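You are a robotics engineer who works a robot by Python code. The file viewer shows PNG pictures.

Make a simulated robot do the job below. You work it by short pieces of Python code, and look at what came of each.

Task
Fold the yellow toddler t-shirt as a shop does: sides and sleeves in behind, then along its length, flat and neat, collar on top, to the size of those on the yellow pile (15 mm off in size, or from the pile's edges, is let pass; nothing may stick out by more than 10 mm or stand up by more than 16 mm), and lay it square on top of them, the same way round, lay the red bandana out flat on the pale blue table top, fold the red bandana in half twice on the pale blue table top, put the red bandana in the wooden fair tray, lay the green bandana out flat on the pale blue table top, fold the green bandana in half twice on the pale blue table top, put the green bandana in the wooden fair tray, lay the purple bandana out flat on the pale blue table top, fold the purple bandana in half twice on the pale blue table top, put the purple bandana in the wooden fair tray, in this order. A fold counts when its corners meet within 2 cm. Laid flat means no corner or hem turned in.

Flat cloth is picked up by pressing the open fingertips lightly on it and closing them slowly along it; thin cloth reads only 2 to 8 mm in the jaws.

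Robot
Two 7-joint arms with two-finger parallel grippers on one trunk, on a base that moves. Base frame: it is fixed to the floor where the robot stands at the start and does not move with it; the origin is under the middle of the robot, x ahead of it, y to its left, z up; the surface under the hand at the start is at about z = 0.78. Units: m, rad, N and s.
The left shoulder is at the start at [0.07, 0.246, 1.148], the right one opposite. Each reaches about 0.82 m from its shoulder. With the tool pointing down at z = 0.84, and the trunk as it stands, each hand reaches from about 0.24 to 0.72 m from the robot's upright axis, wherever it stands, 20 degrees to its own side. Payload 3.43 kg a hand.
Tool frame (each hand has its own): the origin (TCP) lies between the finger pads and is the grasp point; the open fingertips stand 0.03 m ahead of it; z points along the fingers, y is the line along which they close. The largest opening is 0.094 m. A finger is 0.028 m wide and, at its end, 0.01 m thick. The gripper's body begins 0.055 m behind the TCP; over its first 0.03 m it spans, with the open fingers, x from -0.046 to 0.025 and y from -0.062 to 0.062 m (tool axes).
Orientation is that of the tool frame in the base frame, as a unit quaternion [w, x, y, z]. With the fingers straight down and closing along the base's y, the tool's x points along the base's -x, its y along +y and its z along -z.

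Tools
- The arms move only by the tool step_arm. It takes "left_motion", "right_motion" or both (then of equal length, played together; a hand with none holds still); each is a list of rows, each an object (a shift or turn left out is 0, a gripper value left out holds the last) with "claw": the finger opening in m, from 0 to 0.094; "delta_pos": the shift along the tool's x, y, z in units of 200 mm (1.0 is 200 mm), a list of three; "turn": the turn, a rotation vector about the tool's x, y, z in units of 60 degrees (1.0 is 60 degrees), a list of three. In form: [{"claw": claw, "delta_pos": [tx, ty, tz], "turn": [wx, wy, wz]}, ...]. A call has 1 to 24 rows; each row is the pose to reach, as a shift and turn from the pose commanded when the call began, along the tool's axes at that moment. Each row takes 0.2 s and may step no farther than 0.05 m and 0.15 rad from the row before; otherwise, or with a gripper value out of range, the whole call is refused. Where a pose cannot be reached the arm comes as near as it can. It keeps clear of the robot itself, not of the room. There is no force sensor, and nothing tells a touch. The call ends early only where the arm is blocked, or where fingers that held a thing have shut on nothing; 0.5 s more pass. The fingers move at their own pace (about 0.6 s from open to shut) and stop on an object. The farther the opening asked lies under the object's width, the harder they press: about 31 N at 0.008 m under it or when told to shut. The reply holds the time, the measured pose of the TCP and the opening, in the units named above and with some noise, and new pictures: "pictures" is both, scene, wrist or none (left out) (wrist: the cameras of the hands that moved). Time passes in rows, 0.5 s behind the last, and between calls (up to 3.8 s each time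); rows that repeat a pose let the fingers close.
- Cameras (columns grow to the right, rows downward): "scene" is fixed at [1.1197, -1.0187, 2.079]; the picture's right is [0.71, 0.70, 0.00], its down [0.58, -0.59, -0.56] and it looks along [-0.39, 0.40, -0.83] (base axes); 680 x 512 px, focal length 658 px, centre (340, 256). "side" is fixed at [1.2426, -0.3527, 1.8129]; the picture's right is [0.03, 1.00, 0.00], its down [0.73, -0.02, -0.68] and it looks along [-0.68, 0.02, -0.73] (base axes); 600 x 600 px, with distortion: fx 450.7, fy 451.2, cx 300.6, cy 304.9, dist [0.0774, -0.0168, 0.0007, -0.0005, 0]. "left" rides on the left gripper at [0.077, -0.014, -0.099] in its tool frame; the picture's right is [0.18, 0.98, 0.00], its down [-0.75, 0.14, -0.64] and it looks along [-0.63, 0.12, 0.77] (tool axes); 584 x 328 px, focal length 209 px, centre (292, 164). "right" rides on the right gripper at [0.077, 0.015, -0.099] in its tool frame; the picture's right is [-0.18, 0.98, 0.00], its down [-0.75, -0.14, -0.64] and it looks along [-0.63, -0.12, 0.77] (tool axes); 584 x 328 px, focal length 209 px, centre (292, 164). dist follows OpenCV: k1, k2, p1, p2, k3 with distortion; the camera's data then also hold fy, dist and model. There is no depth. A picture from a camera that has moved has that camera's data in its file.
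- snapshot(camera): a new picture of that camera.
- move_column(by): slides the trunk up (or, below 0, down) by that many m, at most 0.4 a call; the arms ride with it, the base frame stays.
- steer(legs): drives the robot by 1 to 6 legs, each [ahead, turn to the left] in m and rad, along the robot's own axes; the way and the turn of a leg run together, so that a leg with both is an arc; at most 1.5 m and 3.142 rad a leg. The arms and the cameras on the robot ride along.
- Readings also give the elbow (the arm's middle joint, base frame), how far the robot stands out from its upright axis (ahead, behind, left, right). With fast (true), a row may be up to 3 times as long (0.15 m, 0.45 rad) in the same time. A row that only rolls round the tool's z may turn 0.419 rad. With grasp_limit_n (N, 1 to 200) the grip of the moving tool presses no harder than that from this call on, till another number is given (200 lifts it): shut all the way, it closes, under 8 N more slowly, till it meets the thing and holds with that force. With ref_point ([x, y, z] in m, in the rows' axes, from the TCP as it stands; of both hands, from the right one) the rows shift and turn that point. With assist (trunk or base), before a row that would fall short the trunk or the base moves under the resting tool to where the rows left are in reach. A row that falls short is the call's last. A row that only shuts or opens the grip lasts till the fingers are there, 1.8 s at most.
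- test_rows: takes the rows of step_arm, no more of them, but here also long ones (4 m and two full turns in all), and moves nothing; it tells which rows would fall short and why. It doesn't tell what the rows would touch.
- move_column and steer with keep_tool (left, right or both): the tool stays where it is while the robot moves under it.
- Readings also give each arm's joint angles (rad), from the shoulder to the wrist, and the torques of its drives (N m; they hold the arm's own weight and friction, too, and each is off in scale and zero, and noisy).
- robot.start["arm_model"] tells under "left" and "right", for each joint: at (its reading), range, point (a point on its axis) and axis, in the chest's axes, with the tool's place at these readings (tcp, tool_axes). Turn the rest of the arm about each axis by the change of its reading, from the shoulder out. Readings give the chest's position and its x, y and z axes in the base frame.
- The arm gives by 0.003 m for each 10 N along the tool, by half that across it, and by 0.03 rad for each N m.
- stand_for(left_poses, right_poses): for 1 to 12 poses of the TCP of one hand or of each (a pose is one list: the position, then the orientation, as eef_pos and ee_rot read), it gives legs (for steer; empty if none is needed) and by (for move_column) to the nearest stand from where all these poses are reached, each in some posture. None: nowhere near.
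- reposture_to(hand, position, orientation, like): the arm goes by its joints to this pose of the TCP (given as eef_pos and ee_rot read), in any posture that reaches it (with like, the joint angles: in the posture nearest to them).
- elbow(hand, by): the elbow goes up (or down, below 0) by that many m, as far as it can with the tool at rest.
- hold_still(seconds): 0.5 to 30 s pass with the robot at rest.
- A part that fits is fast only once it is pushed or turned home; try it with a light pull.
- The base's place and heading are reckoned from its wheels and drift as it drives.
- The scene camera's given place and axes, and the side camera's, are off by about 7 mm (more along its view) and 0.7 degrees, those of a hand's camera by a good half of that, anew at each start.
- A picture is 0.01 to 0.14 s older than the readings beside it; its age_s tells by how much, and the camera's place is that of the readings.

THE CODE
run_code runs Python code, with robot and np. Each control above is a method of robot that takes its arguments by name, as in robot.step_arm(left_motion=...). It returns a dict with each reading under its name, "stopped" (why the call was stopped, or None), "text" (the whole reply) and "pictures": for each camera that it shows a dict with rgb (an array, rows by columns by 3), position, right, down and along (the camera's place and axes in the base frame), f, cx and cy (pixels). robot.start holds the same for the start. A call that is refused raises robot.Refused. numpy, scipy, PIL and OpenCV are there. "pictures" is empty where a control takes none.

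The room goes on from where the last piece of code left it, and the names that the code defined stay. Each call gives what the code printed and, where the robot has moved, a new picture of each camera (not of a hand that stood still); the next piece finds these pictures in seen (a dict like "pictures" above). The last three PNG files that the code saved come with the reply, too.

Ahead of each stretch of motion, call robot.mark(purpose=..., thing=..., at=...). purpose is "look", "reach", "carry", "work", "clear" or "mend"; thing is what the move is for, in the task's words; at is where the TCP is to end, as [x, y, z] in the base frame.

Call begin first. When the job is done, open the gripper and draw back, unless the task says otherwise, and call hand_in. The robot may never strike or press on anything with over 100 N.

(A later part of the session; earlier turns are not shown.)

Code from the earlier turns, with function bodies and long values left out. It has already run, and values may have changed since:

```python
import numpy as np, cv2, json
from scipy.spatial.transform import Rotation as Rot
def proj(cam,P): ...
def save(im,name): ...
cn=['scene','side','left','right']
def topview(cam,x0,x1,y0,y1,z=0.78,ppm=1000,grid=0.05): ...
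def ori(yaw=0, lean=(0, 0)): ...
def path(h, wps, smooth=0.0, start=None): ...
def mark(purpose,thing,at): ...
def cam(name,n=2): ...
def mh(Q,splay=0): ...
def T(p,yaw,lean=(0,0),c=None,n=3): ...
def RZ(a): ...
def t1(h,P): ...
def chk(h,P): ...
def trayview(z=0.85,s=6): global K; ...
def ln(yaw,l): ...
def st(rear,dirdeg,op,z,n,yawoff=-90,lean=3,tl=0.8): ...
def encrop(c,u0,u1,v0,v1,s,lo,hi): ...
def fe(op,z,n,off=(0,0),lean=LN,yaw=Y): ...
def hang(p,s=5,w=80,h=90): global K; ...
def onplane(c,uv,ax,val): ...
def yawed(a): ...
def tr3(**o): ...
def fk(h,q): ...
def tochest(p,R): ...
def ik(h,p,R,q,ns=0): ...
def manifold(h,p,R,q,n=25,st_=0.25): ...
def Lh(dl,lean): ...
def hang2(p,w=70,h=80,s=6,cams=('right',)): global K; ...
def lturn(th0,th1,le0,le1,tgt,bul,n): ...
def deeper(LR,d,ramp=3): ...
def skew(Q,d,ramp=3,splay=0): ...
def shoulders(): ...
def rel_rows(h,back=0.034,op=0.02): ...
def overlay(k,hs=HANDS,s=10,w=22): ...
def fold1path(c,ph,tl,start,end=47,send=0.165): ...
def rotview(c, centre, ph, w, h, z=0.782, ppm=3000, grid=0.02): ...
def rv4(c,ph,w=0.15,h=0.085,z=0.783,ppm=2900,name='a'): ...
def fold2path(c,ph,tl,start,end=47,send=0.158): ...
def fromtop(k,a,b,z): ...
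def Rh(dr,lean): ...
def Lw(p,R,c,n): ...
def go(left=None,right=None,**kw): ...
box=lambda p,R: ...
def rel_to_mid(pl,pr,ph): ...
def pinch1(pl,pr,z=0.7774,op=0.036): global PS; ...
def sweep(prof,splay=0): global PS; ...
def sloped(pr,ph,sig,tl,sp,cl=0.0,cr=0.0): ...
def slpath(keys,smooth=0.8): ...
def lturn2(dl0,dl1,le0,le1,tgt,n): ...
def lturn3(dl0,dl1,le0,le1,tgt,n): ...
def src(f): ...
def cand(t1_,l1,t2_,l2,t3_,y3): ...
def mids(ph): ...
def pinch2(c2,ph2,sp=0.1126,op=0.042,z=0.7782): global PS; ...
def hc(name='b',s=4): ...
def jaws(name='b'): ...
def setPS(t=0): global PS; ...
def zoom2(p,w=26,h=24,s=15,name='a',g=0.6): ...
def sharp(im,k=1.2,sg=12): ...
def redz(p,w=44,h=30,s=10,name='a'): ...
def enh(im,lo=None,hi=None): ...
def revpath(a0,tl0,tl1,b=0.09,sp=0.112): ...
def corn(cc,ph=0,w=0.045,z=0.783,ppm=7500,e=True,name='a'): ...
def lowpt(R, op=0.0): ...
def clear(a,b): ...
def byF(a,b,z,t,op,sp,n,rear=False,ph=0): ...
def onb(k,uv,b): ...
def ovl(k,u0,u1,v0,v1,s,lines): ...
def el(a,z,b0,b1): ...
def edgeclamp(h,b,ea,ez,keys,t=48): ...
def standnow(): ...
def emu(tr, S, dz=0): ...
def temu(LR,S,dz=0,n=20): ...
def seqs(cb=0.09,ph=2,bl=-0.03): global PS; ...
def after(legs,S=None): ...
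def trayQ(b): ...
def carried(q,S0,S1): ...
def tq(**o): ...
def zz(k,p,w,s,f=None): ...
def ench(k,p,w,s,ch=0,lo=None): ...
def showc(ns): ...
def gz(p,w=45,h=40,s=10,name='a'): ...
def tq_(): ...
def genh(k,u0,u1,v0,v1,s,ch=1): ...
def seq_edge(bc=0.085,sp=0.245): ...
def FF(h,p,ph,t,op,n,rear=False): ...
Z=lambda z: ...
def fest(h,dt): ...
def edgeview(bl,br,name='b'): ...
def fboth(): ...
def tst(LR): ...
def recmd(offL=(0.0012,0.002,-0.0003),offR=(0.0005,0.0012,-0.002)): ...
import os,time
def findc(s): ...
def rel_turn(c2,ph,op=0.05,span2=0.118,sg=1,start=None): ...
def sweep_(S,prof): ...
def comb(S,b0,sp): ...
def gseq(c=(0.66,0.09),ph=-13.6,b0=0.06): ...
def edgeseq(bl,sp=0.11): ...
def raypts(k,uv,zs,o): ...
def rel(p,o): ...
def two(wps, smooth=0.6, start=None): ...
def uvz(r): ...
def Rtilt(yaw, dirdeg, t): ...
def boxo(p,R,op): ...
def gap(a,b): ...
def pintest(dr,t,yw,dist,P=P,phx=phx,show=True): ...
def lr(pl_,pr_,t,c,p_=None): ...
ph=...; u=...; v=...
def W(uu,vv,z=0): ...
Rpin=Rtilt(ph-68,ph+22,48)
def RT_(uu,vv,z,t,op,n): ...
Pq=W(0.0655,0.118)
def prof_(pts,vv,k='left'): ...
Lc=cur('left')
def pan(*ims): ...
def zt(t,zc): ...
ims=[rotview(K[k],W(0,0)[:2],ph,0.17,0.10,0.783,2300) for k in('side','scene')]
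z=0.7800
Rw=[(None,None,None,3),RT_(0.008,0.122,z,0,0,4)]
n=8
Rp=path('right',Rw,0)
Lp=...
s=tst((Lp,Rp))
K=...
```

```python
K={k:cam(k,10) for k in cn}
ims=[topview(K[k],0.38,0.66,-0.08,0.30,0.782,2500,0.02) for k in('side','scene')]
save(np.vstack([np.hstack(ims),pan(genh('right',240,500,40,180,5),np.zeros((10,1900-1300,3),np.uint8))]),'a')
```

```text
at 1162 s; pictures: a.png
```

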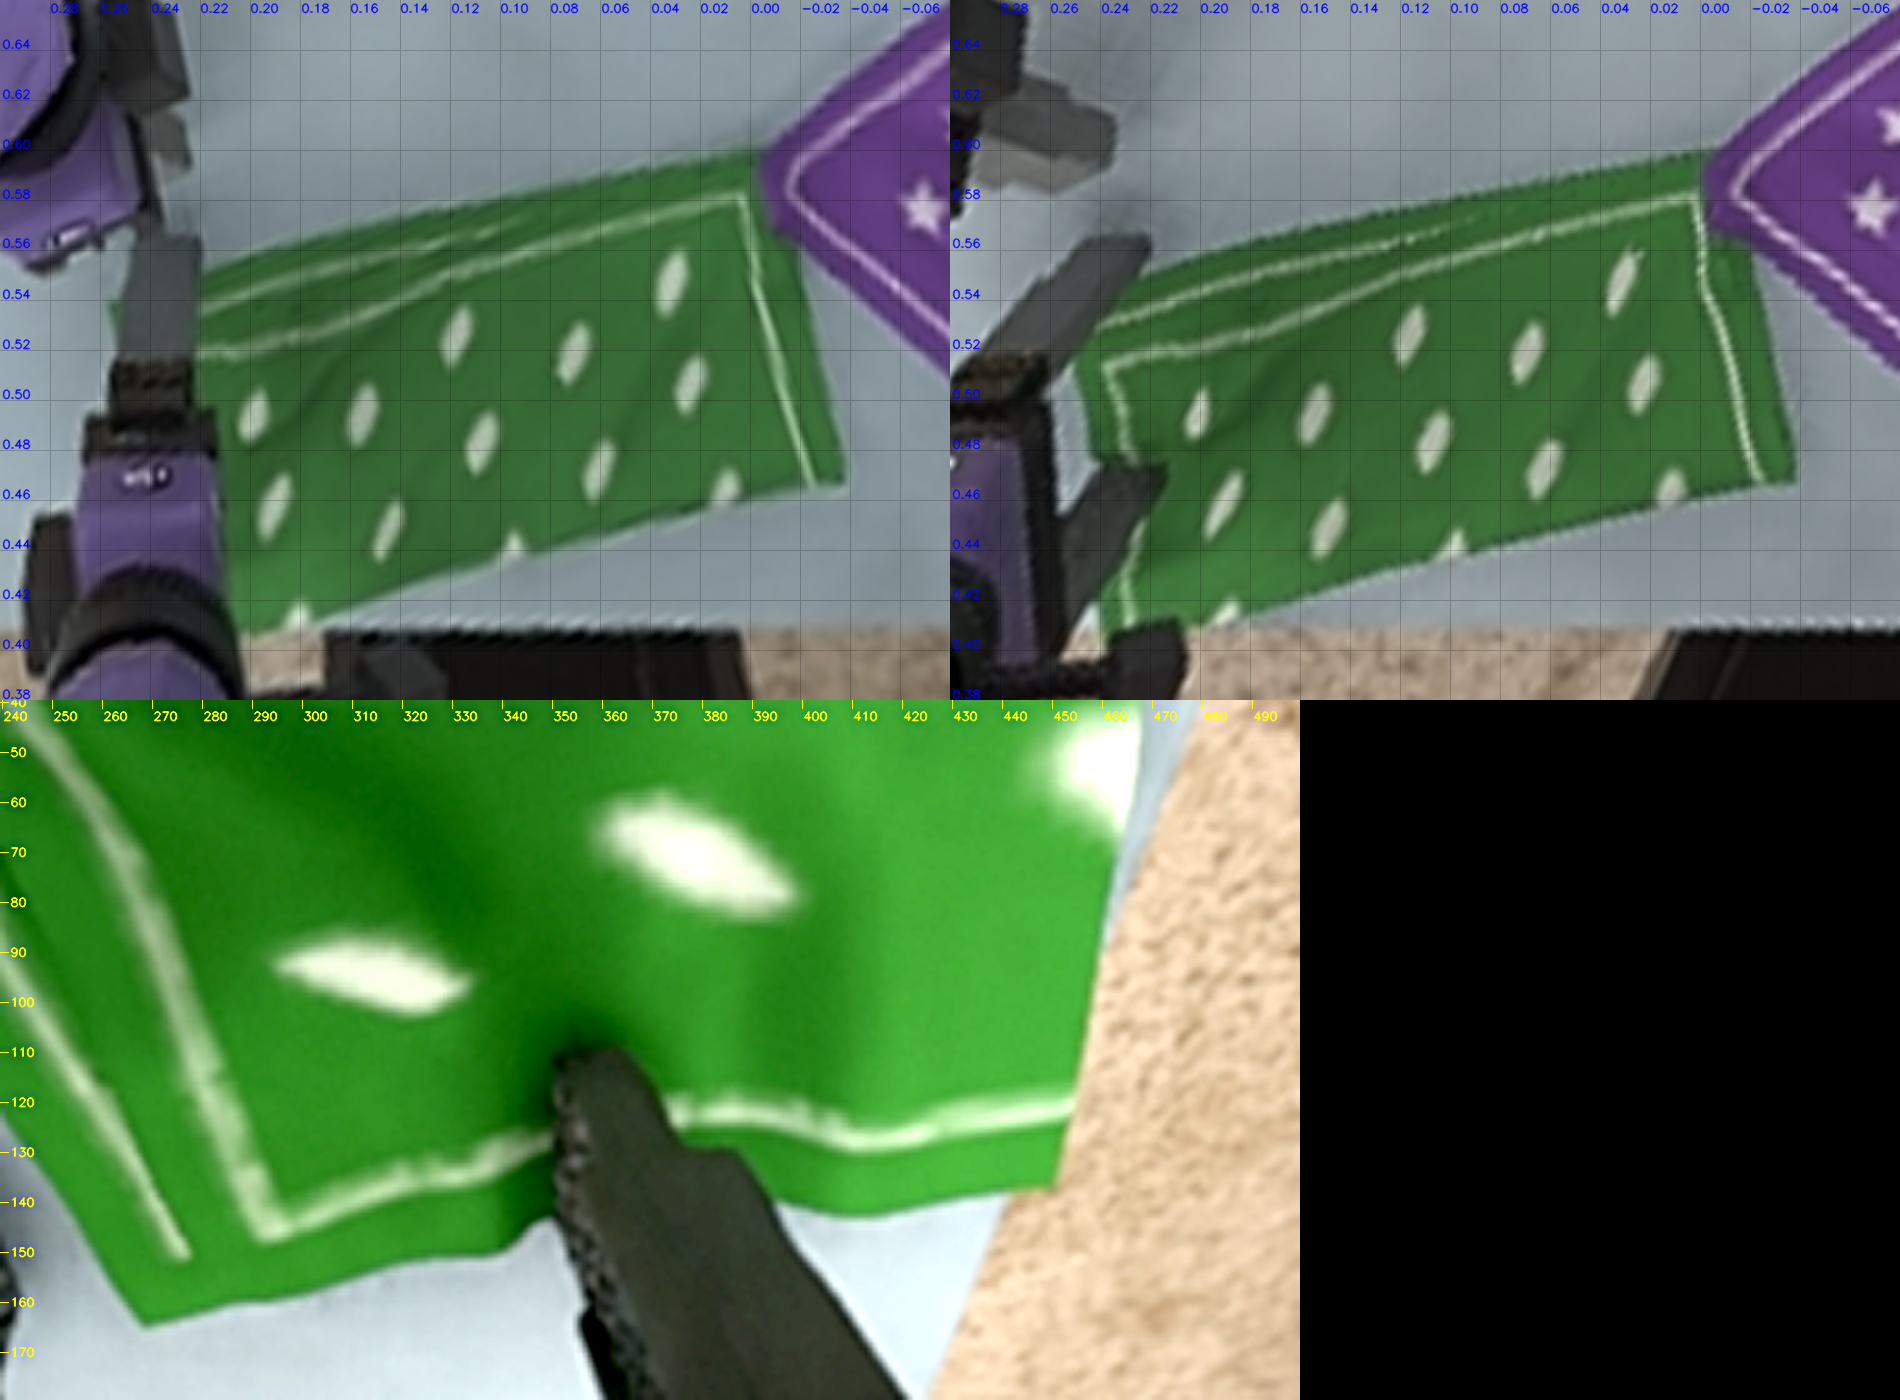

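```python
def LP(uu,vv,z,n): return Lw(W(uu,vv,z)-lowpt(Rpin),Rpin,0.0,n)
Rp=path('right',[RT_(-0.014,0.122,0.795,0,0.082,2),RT_(-0.04,0.122,0.815,10,0.06,3),RT_(-0.06,0.12,0.825,18,0.0,4),(None,None,None,4),RT_(-0.045,0.124,0.812,5,0.0,6)],0.5)
Lp=path('left',[(None,None,None,2),LP(0.05,0.126,0.803,3),LP(-0.010,0.126,0.796,4),LP(-0.012,0.126,0.785,1),LP(-0.012,0.126,0.7788,2),(None,None,None,1),LP(0.048,0.128,0.7788,6)],0)
print([gap(a,b) for a,b in zip(Lp,Rp)]);s=tst((Lp,Rp));print(s)
if 'every' in s:
    mark('mend','green bandana',Lp[-1][0]);go(Lp,Rp)
    K={k:cam(k,10) for k in cn}
    ims=[rotview(K[k],W(0,0)[:2],ph,0.17,0.10,0.783,2300) for k in('side','scene')]
    save(np.vstack([pan(genh('left',180,335,0,150,6),np.vstack(ims))]),'c');time.sleep(1)
    save(rotview(K['right'],W(0,0.1)[:2],ph,0.07,0.09,0.782,5000,0.01),'b')
```

```text
[0.029, 0.03, 0.032, 0.033, 0.033, 0.032, 0.031, 0.03, 0.029, 0.035, 0.036, 0.038, 0.037, 0.041, 0.04, 0.041, 0.041, 0.043, 0.045]
every row is in reach
left at [0.5917 0.2449 0.8085] off mm [1.4 1.5 3.4] rot [0.003 0.001 0.005] grip 0.0 q [ 1.35  0.28  0.69  0.92  0.05 -1.64 -0.52]
right at [0.478  0.2298 0.839 ] off mm [-2.8 -0.  -2.9] rot [ 0.001 -0.009  0.017] grip 0.0 q [ 1.14 -0.19  1.23  1.42 -1.61 -1.54  0.65]
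at 1166 s; pictures: scene, right, left, side, c.png, b.png
```

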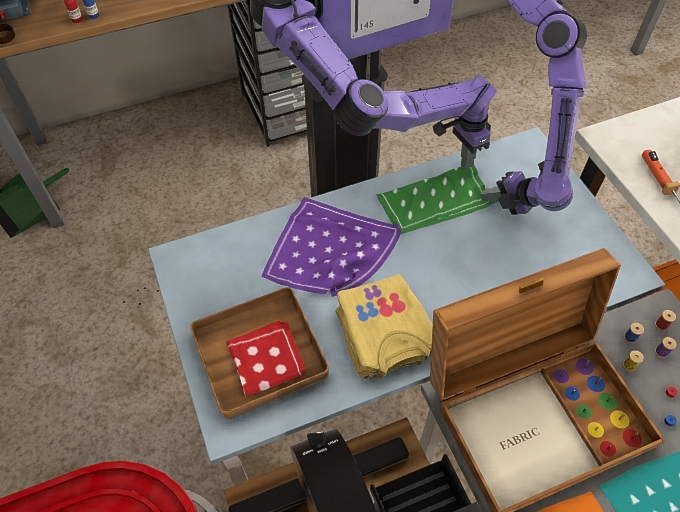

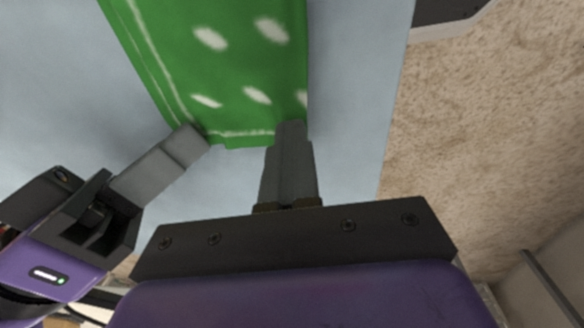

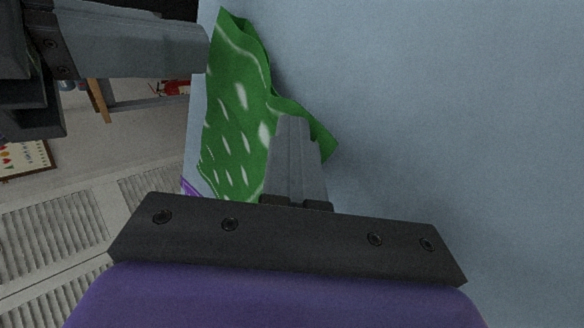

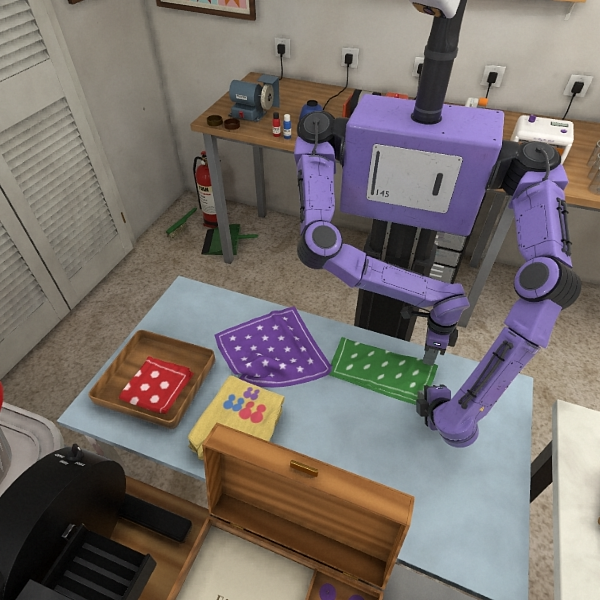

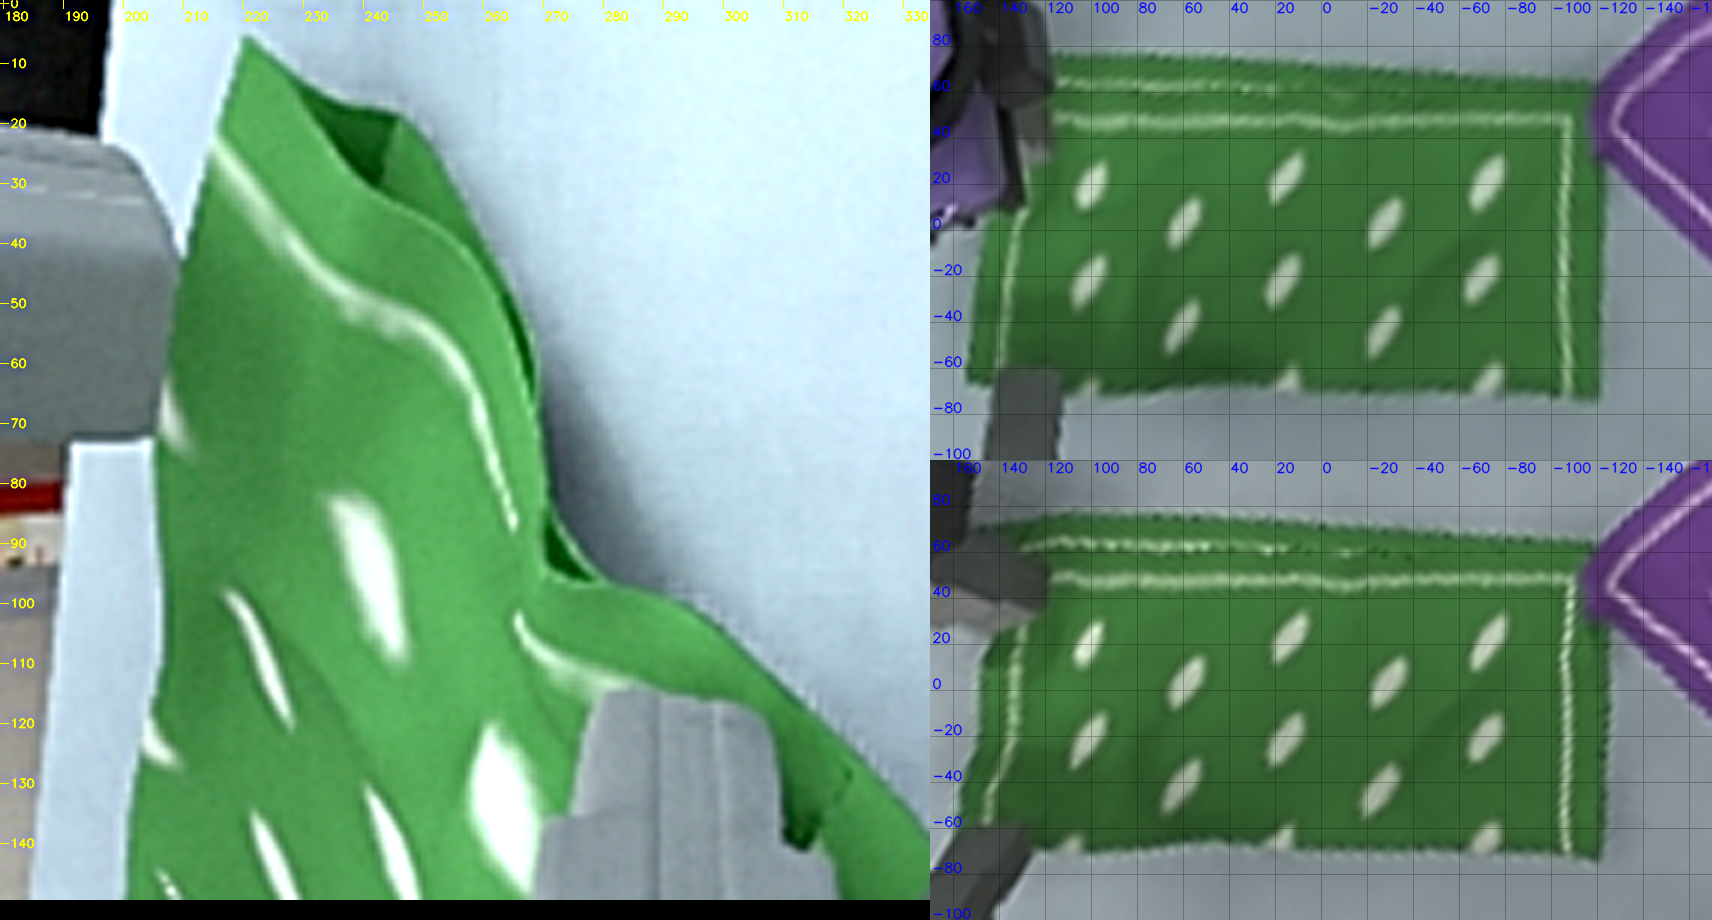

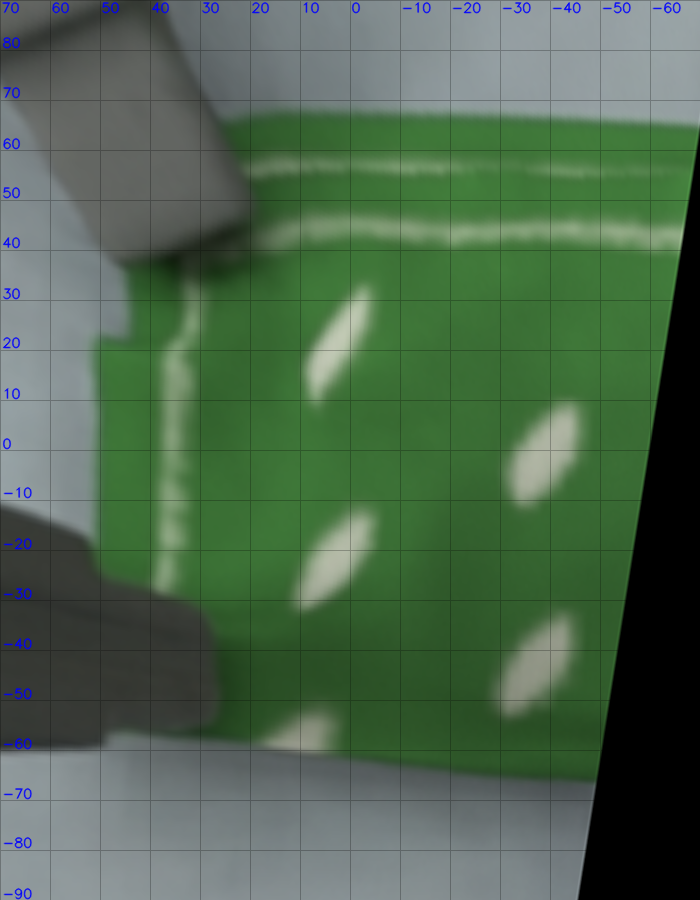

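```python
pts=[(220.5,5.5),(236,16),(246,18.5),(256,34),(265,52),(242,30),(259,42)]
for vv in(0.144,0.147,0.150):print(vv,prof_(pts,vv))
pc=W(-0.055,0.145,0.79)
gz(pc,w=16,h=14,s=26,name='a')
print(proj(K['side'],pc),proj(K['scene'],pc),proj(K['left'],pc))
```

```text
0.144 [(-70, 7.5), (-59, -0.0), (-58, -8.2), (-39, -6.7), (-19, -2.5), (-42, 3.9), (-30, -3.8)]
0.147 [(-65, 10.8), (-54, 3.6), (-52, -4.3), (-34, -2.8), (-15, 1.2), (-38, 7.4), (-25, -0.0)]
0.15 [(-59, 14.2), (-49, 7.2), (-47, -0.4), (-30, 1.1), (-11, 4.9), (-33, 10.9), (-21, 3.7)]
[434.63983361 366.29331384] [471.16137989 166.19506929] [225.79202839  16.59988945]
at 1166 s; pictures: a.png
```

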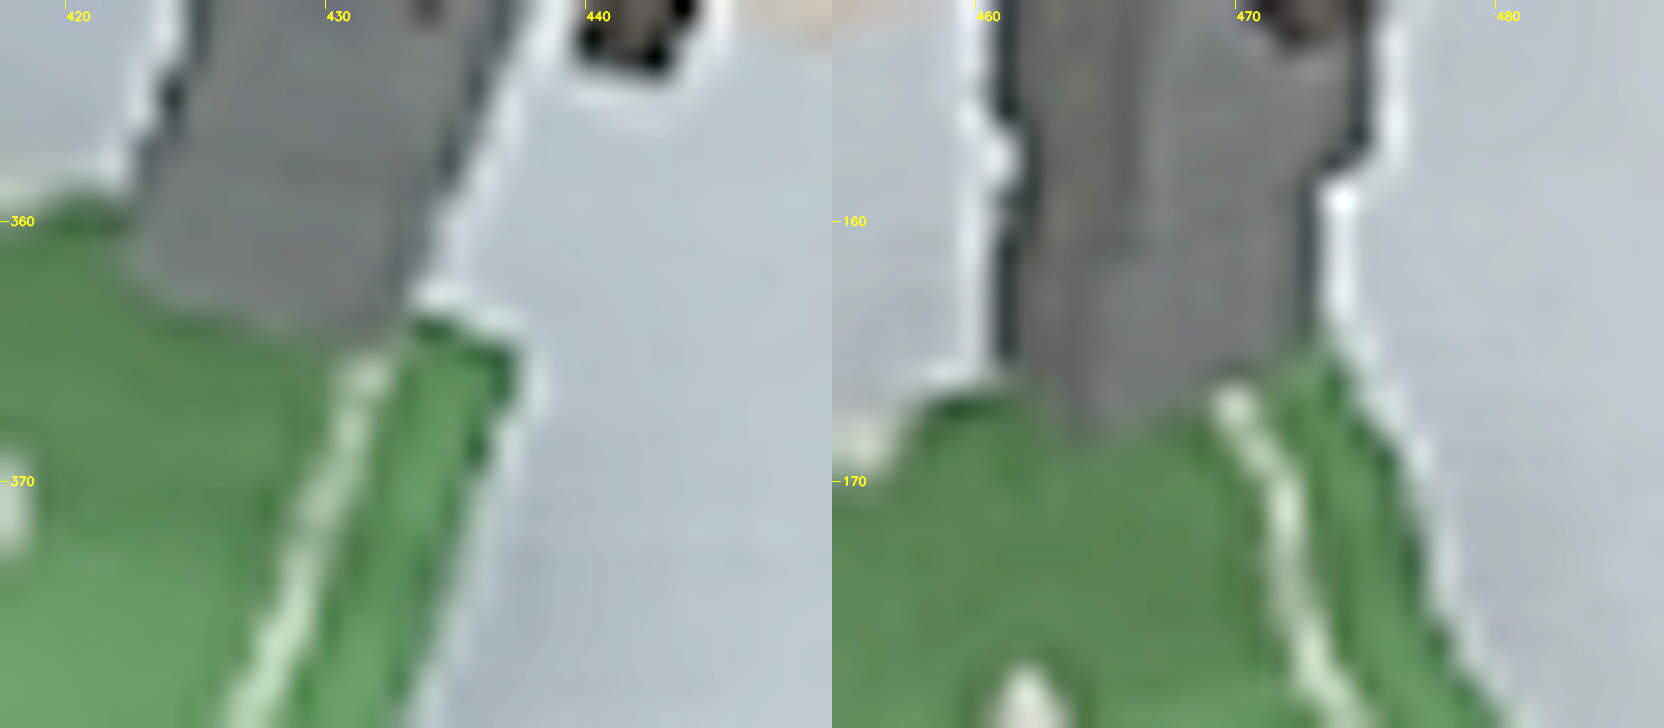

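```python
print(uvz(tq(side=(437.3,365),scene=(473.5,164.7),left=(220.5,5.5))))
def RF(uf,vv,zc,t,op,n):
    # right hand, front finger's inner face at uf, lowest point at zc
    R=Rot.from_rotvec(-v*np.radians(t)).as_matrix()@ori(ph+90)
    c=W(uf-np.cos(np.radians(t))*op/2,vv,0);c[2]=zc-lowpt(R,op)[2]-0.0
    return Lw(c,R,op,n)
for t,op in((-26,0.028),(-20,0.04)):
    uf=-0.049+op
    Rp=path('right',[(None,None,None,2),RF(uf,0.133,0.805,t*0.5,op,4),RF(uf,0.133,0.79,t,op,3),RF(uf,0.133,0.7805,t,op,2),RF(uf,0.133,0.7795,t*0.5,op-0.002,3),RF(uf,0.133,0.7778,0,op-0.006,3),(None,None,None,1)],0)
    Lp=path('left',[LP(0.049,0.129,0.792,2),Lw(W(0.06,0.19,0.835),Rtilt(ph-68,ph+40,36),0.0,3),T(W(0.02,0.275,0.86),ph-55,(0,-10),0.02,7),(None,None,None,6)],0.4)
    print(t,op,[gap(a,b) for a,b in zip(Lp,Rp)],tst((Lp,Rp))[:300])
```

```text
(-56, 151, 0.7946, [1.7, 1.9, 0.4])
-26 0.028 [0.044, 0.044, 0.031, 0.026, 0.018, 0.014, 0.021, 0.027, 0.03, 0.035, 0.041, 0.047, 0.051, 0.052, 0.054, 0.055, 0.055, 0.055] right hand would fall short: row 10, 11 (row 10: the arm would meet the robot's body; short by 0.004 m and 0.0 rad; another posture of the arm reaches the last pose; with assist the robot looks for a place from which the rows are in reach)
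-20 0.04 [0.044, 0.044, 0.031, 0.026, 0.018, 0.013, 0.017, 0.024, 0.029, 0.035, 0.042, 0.048, 0.05, 0.052, 0.053, 0.054, 0.055, 0.055] every row is in reach
at 1166 s; pictures: scene, side
```

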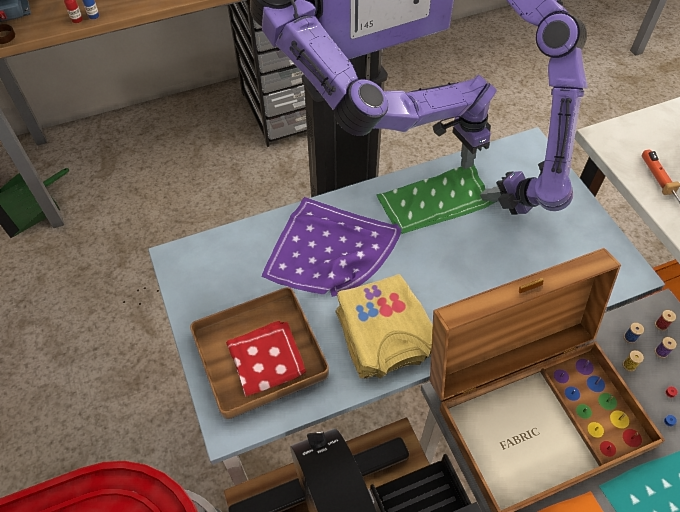

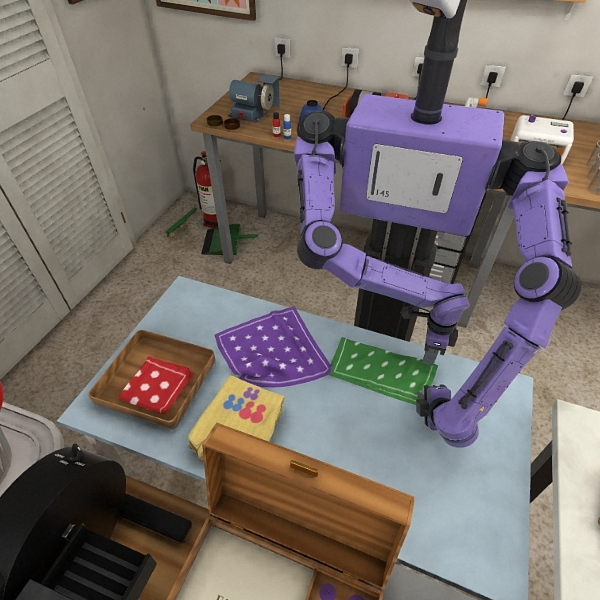

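```python
t,op=-20,0.04;uf=-0.0095
Rp=path('right',[(None,None,None,3),RF(uf,0.133,0.805,t*0.5,op,4),RF(uf,0.133,0.79,t,op,3),RF(uf,0.133,0.7805,t,op,2),RF(uf,0.133,0.7800,t*0.66,op-0.004,2),RF(uf,0.133,0.7795,t*0.33,op-0.009,2),RF(uf,0.133,0.7772,0,op-0.012,3),(None,None,None,1)],0)
Lp=path('left',[LP(0.049,0.129,0.792,2),Lw(W(0.06,0.19,0.835),Rtilt(ph-68,ph+40,36),0.0,3),T(W(0.0,0.265,0.83),ph-70,(0,-18),0.04,7),(None,None,None,8)],0.4)
print([gap(a,b) for a,b in zip(Lp,Rp)],chk('left',Lp));s=tst((Lp,Rp));print(s)
if 'every' in s:
    mark('mend','green bandana',Rp[-1][0]);go(Lp,Rp)
    K={k:cam(k,10) for k in cn}
    save(pan(genh('left',170,400,60,220,4),genh('right',170,400,40,200,4)),'a')
```

```text
[0.044, 0.044, 0.042, 0.037, 0.03, 0.01, 0.008, 0.015, 0.024, 0.033, 0.043, 0.052, 0.052, 0.051, 0.051, 0.051, 0.052, 0.053, 0.053, 0.053] [0.026 0.102]
every row is in reach
left at [0.524  0.3826 0.8581] off mm [ 0.5  0.9 -0.4] rot [ 0.004 -0.008  0.003] grip 0.04 q [ 2.1   1.01  0.17  2.01 -1.1  -0.48 -0.66]
right at [0.5014 0.2412 0.8112] off mm [-3.2  1.6  4. ] rot [0.007 0.    0.02 ] grip 0.027 q [ 1.07 -0.24  1.26  1.19 -1.55 -1.46  0.41]
at 1171 s; pictures: scene, right, left, side, a.png
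```

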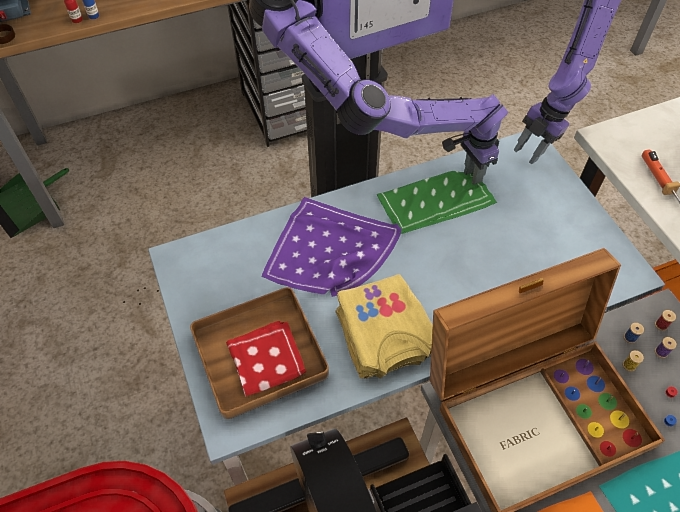

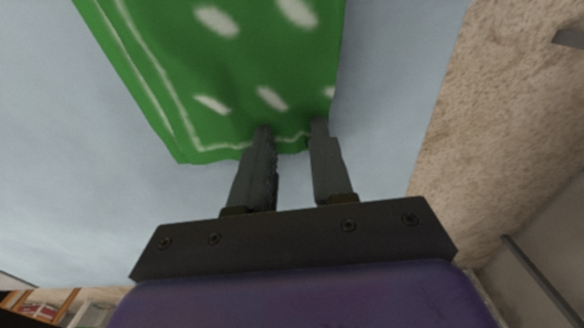

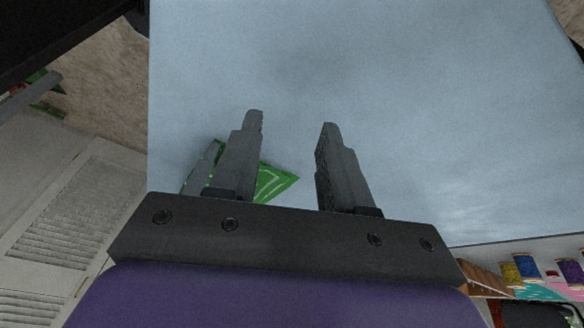

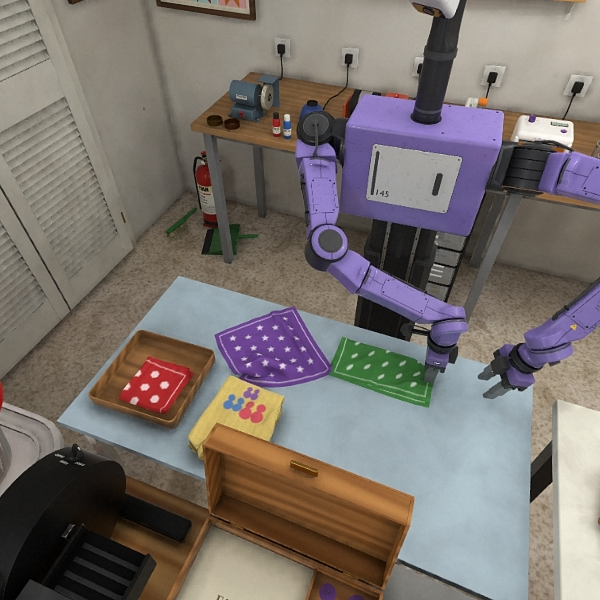

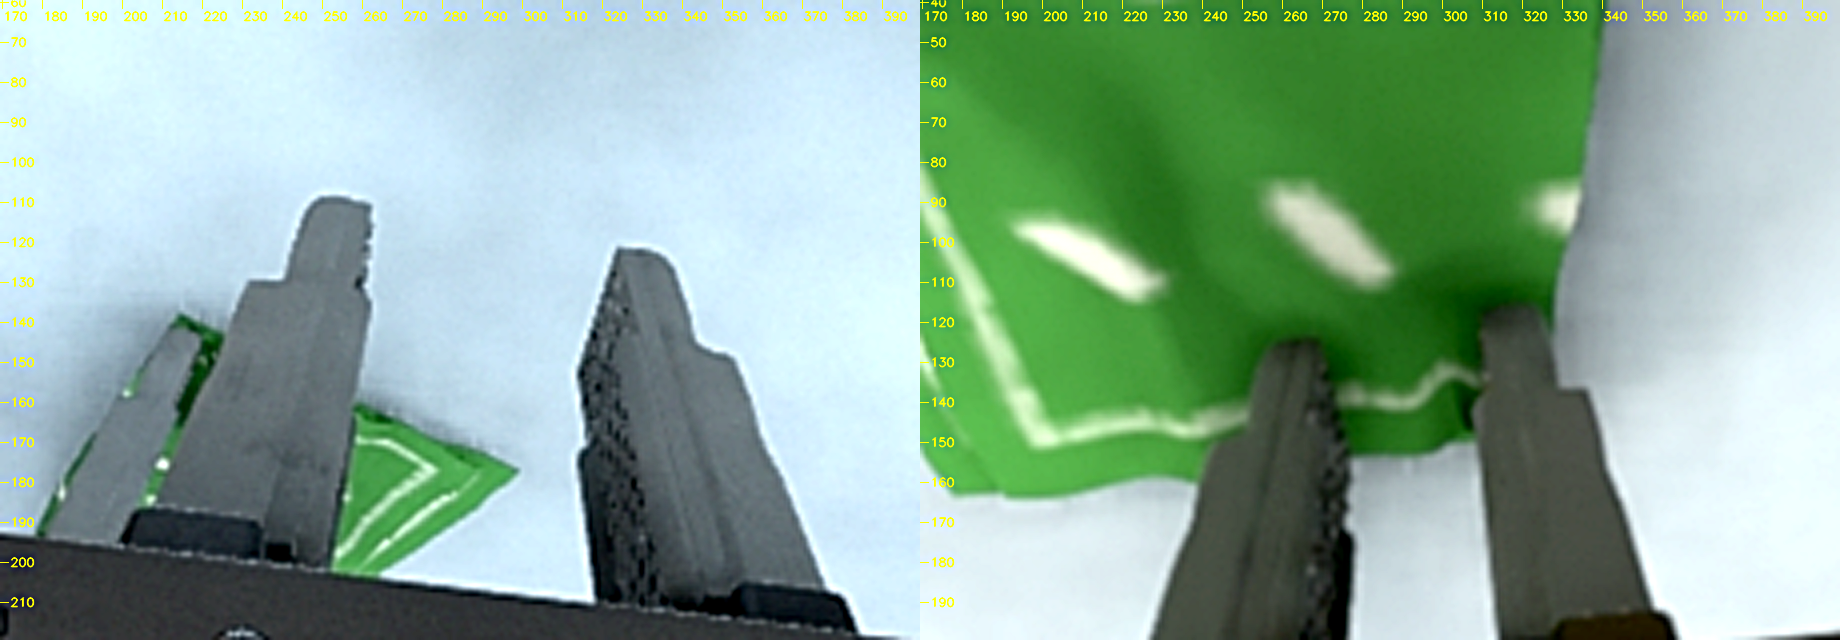

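```python
cc=W(0.003,0.012)
Qh=np.array([[cc[0],cc[1],0.832,ph+90,0.118,0,0.05]]);Lh_,Rh_=mh(Qh,1.0)
Rp=path('right',[RF(uf+0.009,0.133,0.7772,0,0.037,3),RF(uf+0.009,0.133,0.795,0,0.037,2),RT_(-0.015,0.125,0.825,0,0.04,2),T(W(0.045,0.06,0.84),ph+135,(0,0),0.05,7),(Rh_[0][0],Rh_[0][1],0.05,7),(None,None,None,3)],0.4)
Lp=path('left',[(None,None,None,7),T(W(-0.065,0.20,0.845),ph-40,(0,-5),0.05,7),T(W(-0.075,0.08,0.842),ph-8,(0,0),0.05,6),(Lh_[0][0],Lh_[0][1],0.05,4)],0.6)
print([gap(a,b) for a,b in zip(Lp,Rp)],chk('left',Lp),chk('right',Rp));s=tst((Lp,Rp));print(s)
if 'every' in s:
    mark('reach','green bandana',Rp[-1][0]);go(Lp,Rp);PS=Qh[0].copy()
    K={k:cam(k,6) for k in cn}
    rv4(cc[:2],ph,w=0.16,h=0.095,z=0.7825,ppm=2900,name='c')
```

```text
[0.053, 0.053, 0.053, 0.052, 0.052, 0.056, 0.058, 0.057, 0.057, 0.059, 0.063, 0.068, 0.076, 0.083, 0.077, 0.069, 0.063, 0.058, 0.054, 0.049, 0.041, 0.036, 0.032, 0.029] [0.021 0.094] [0.015 0.112]
every row is in reach
left at [0.4782 0.1191 0.86  ] off mm [ 2.4  1.6 -2. ] rot [ 0.003 -0.008  0.001] grip 0.0487 q [ 1.92 -0.08  0.61  2.06  1.23  0.65 -1.24]
right at [0.5944 0.1234 0.8601] off mm [-0.4  1.7 -1.9] rot [ 0.003 -0.009  0.014] grip 0.0487 q [ 1.18  0.18  1.4   1.48 -1.48 -1.56 -1.3 ]
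at 1178 s; pictures: scene, right, left, side, c.png
```

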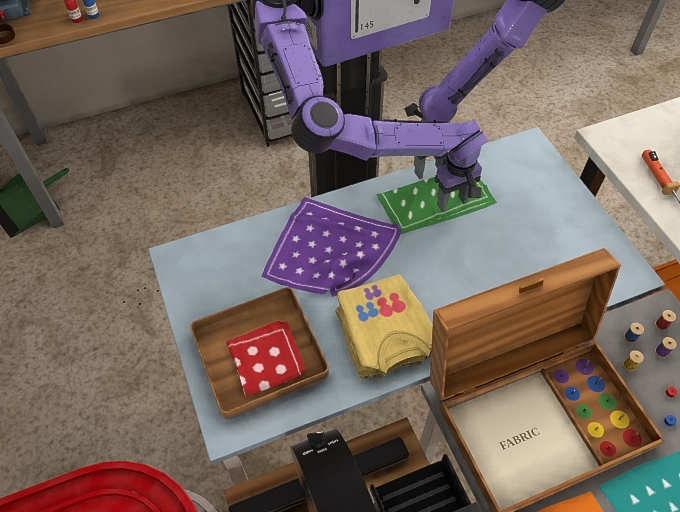

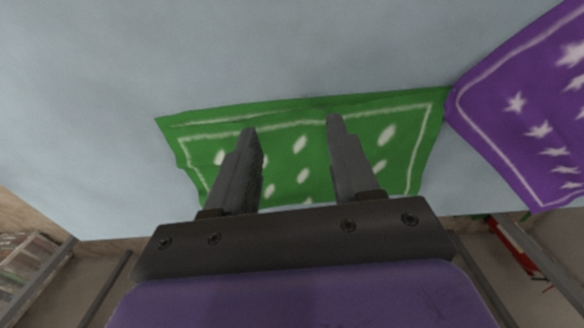

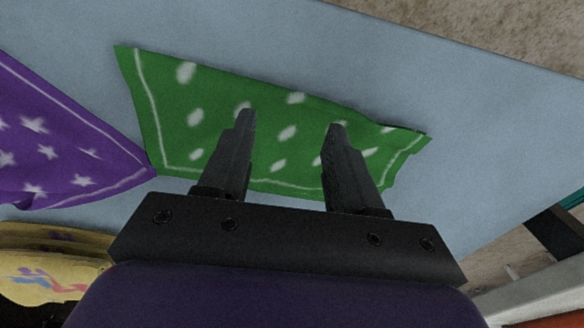

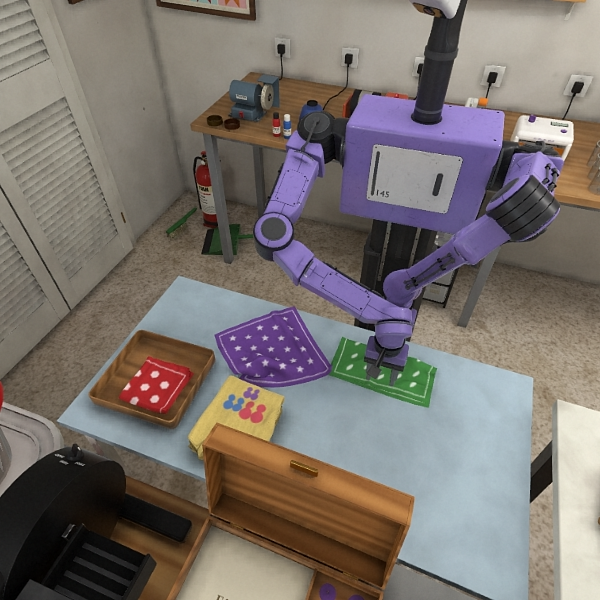

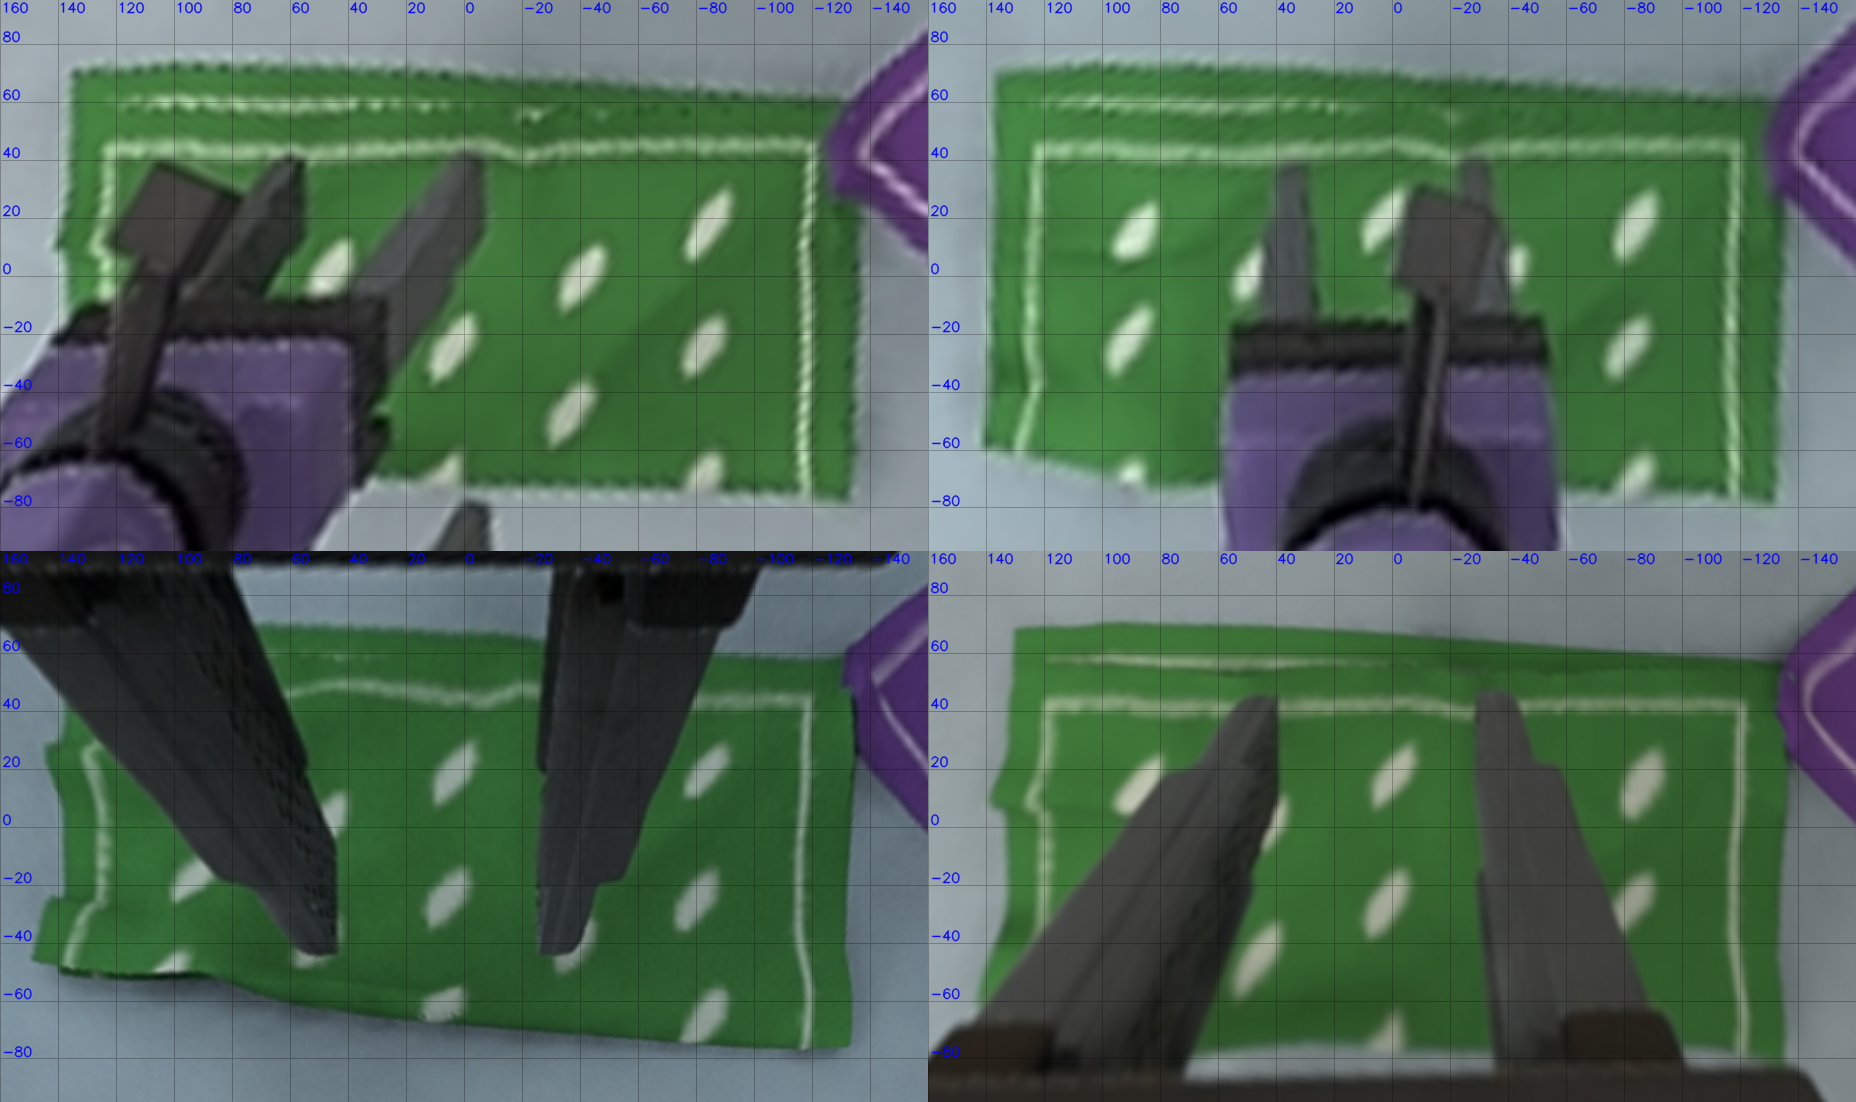

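```python
def Wc(uu,vv,z=0): return cc+uu*u+vv*v+Z(z)
RL=Lh_[0][1];RR=Rh_[0][1]
Lp=path('left',[Lw(Wc(-0.059,0.10,0.822),RL,0.0,5),Lw(Wc(-0.0574,0.1244,0.795),RL,0.0,3),Lw(Wc(-0.0574,0.1244,0.780),RL,0.0,2),(None,None,None,1),Lw(Wc(-0.072,0.1244,0.780),RL,0.0,4),(None,None,None,1)],0)
Rp=path('right',[Lw(Wc(0.054,0.095,0.822),RR,0.0,5),Lw(Wc(0.051,0.118,0.795),RR,0.0,3),Lw(Wc(0.051,0.118,0.7808),RR,0.0,2),(None,None,None,1),Lw(Wc(0.059,0.118,0.7808),RR,0.0,4),(None,None,None,1)],0)
print([gap(a,b) for a,b in zip(Lp,Rp)]);s=tst((Lp,Rp));print(s)
if 'every' in s:
    mark('mend','green bandana',Rp[-1][0]);go(Lp,Rp)
    K={k:cam(k,6) for k in cn}
    rv4(Wc(0,0.06)[:2],ph,w=0.11,h=0.095,z=0.7815,ppm=3800,name='a')
```

```text
[0.028, 0.027, 0.026, 0.025, 0.024, 0.023, 0.022, 0.02, 0.02, 0.02, 0.02, 0.026, 0.031, 0.037, 0.042, 0.042]
every row is in reach
left at [0.4623 0.2422 0.8115] off mm [3.8 0.7 1.5] rot [ 0.002 -0.023  0.003] grip 0.0 q [ 1.82  0.2   0.34  2.16  0.67  0.6  -1.03]
right at [0.5871 0.242  0.8103] off mm [-3.5  2.4 -0.5] rot [-0.001 -0.008  0.016] grip 0.0 q [ 1.04 -0.33  1.37  0.81 -1.5  -1.46 -1.48]
at 1181 s; pictures: scene, right, left, side, a.png
```

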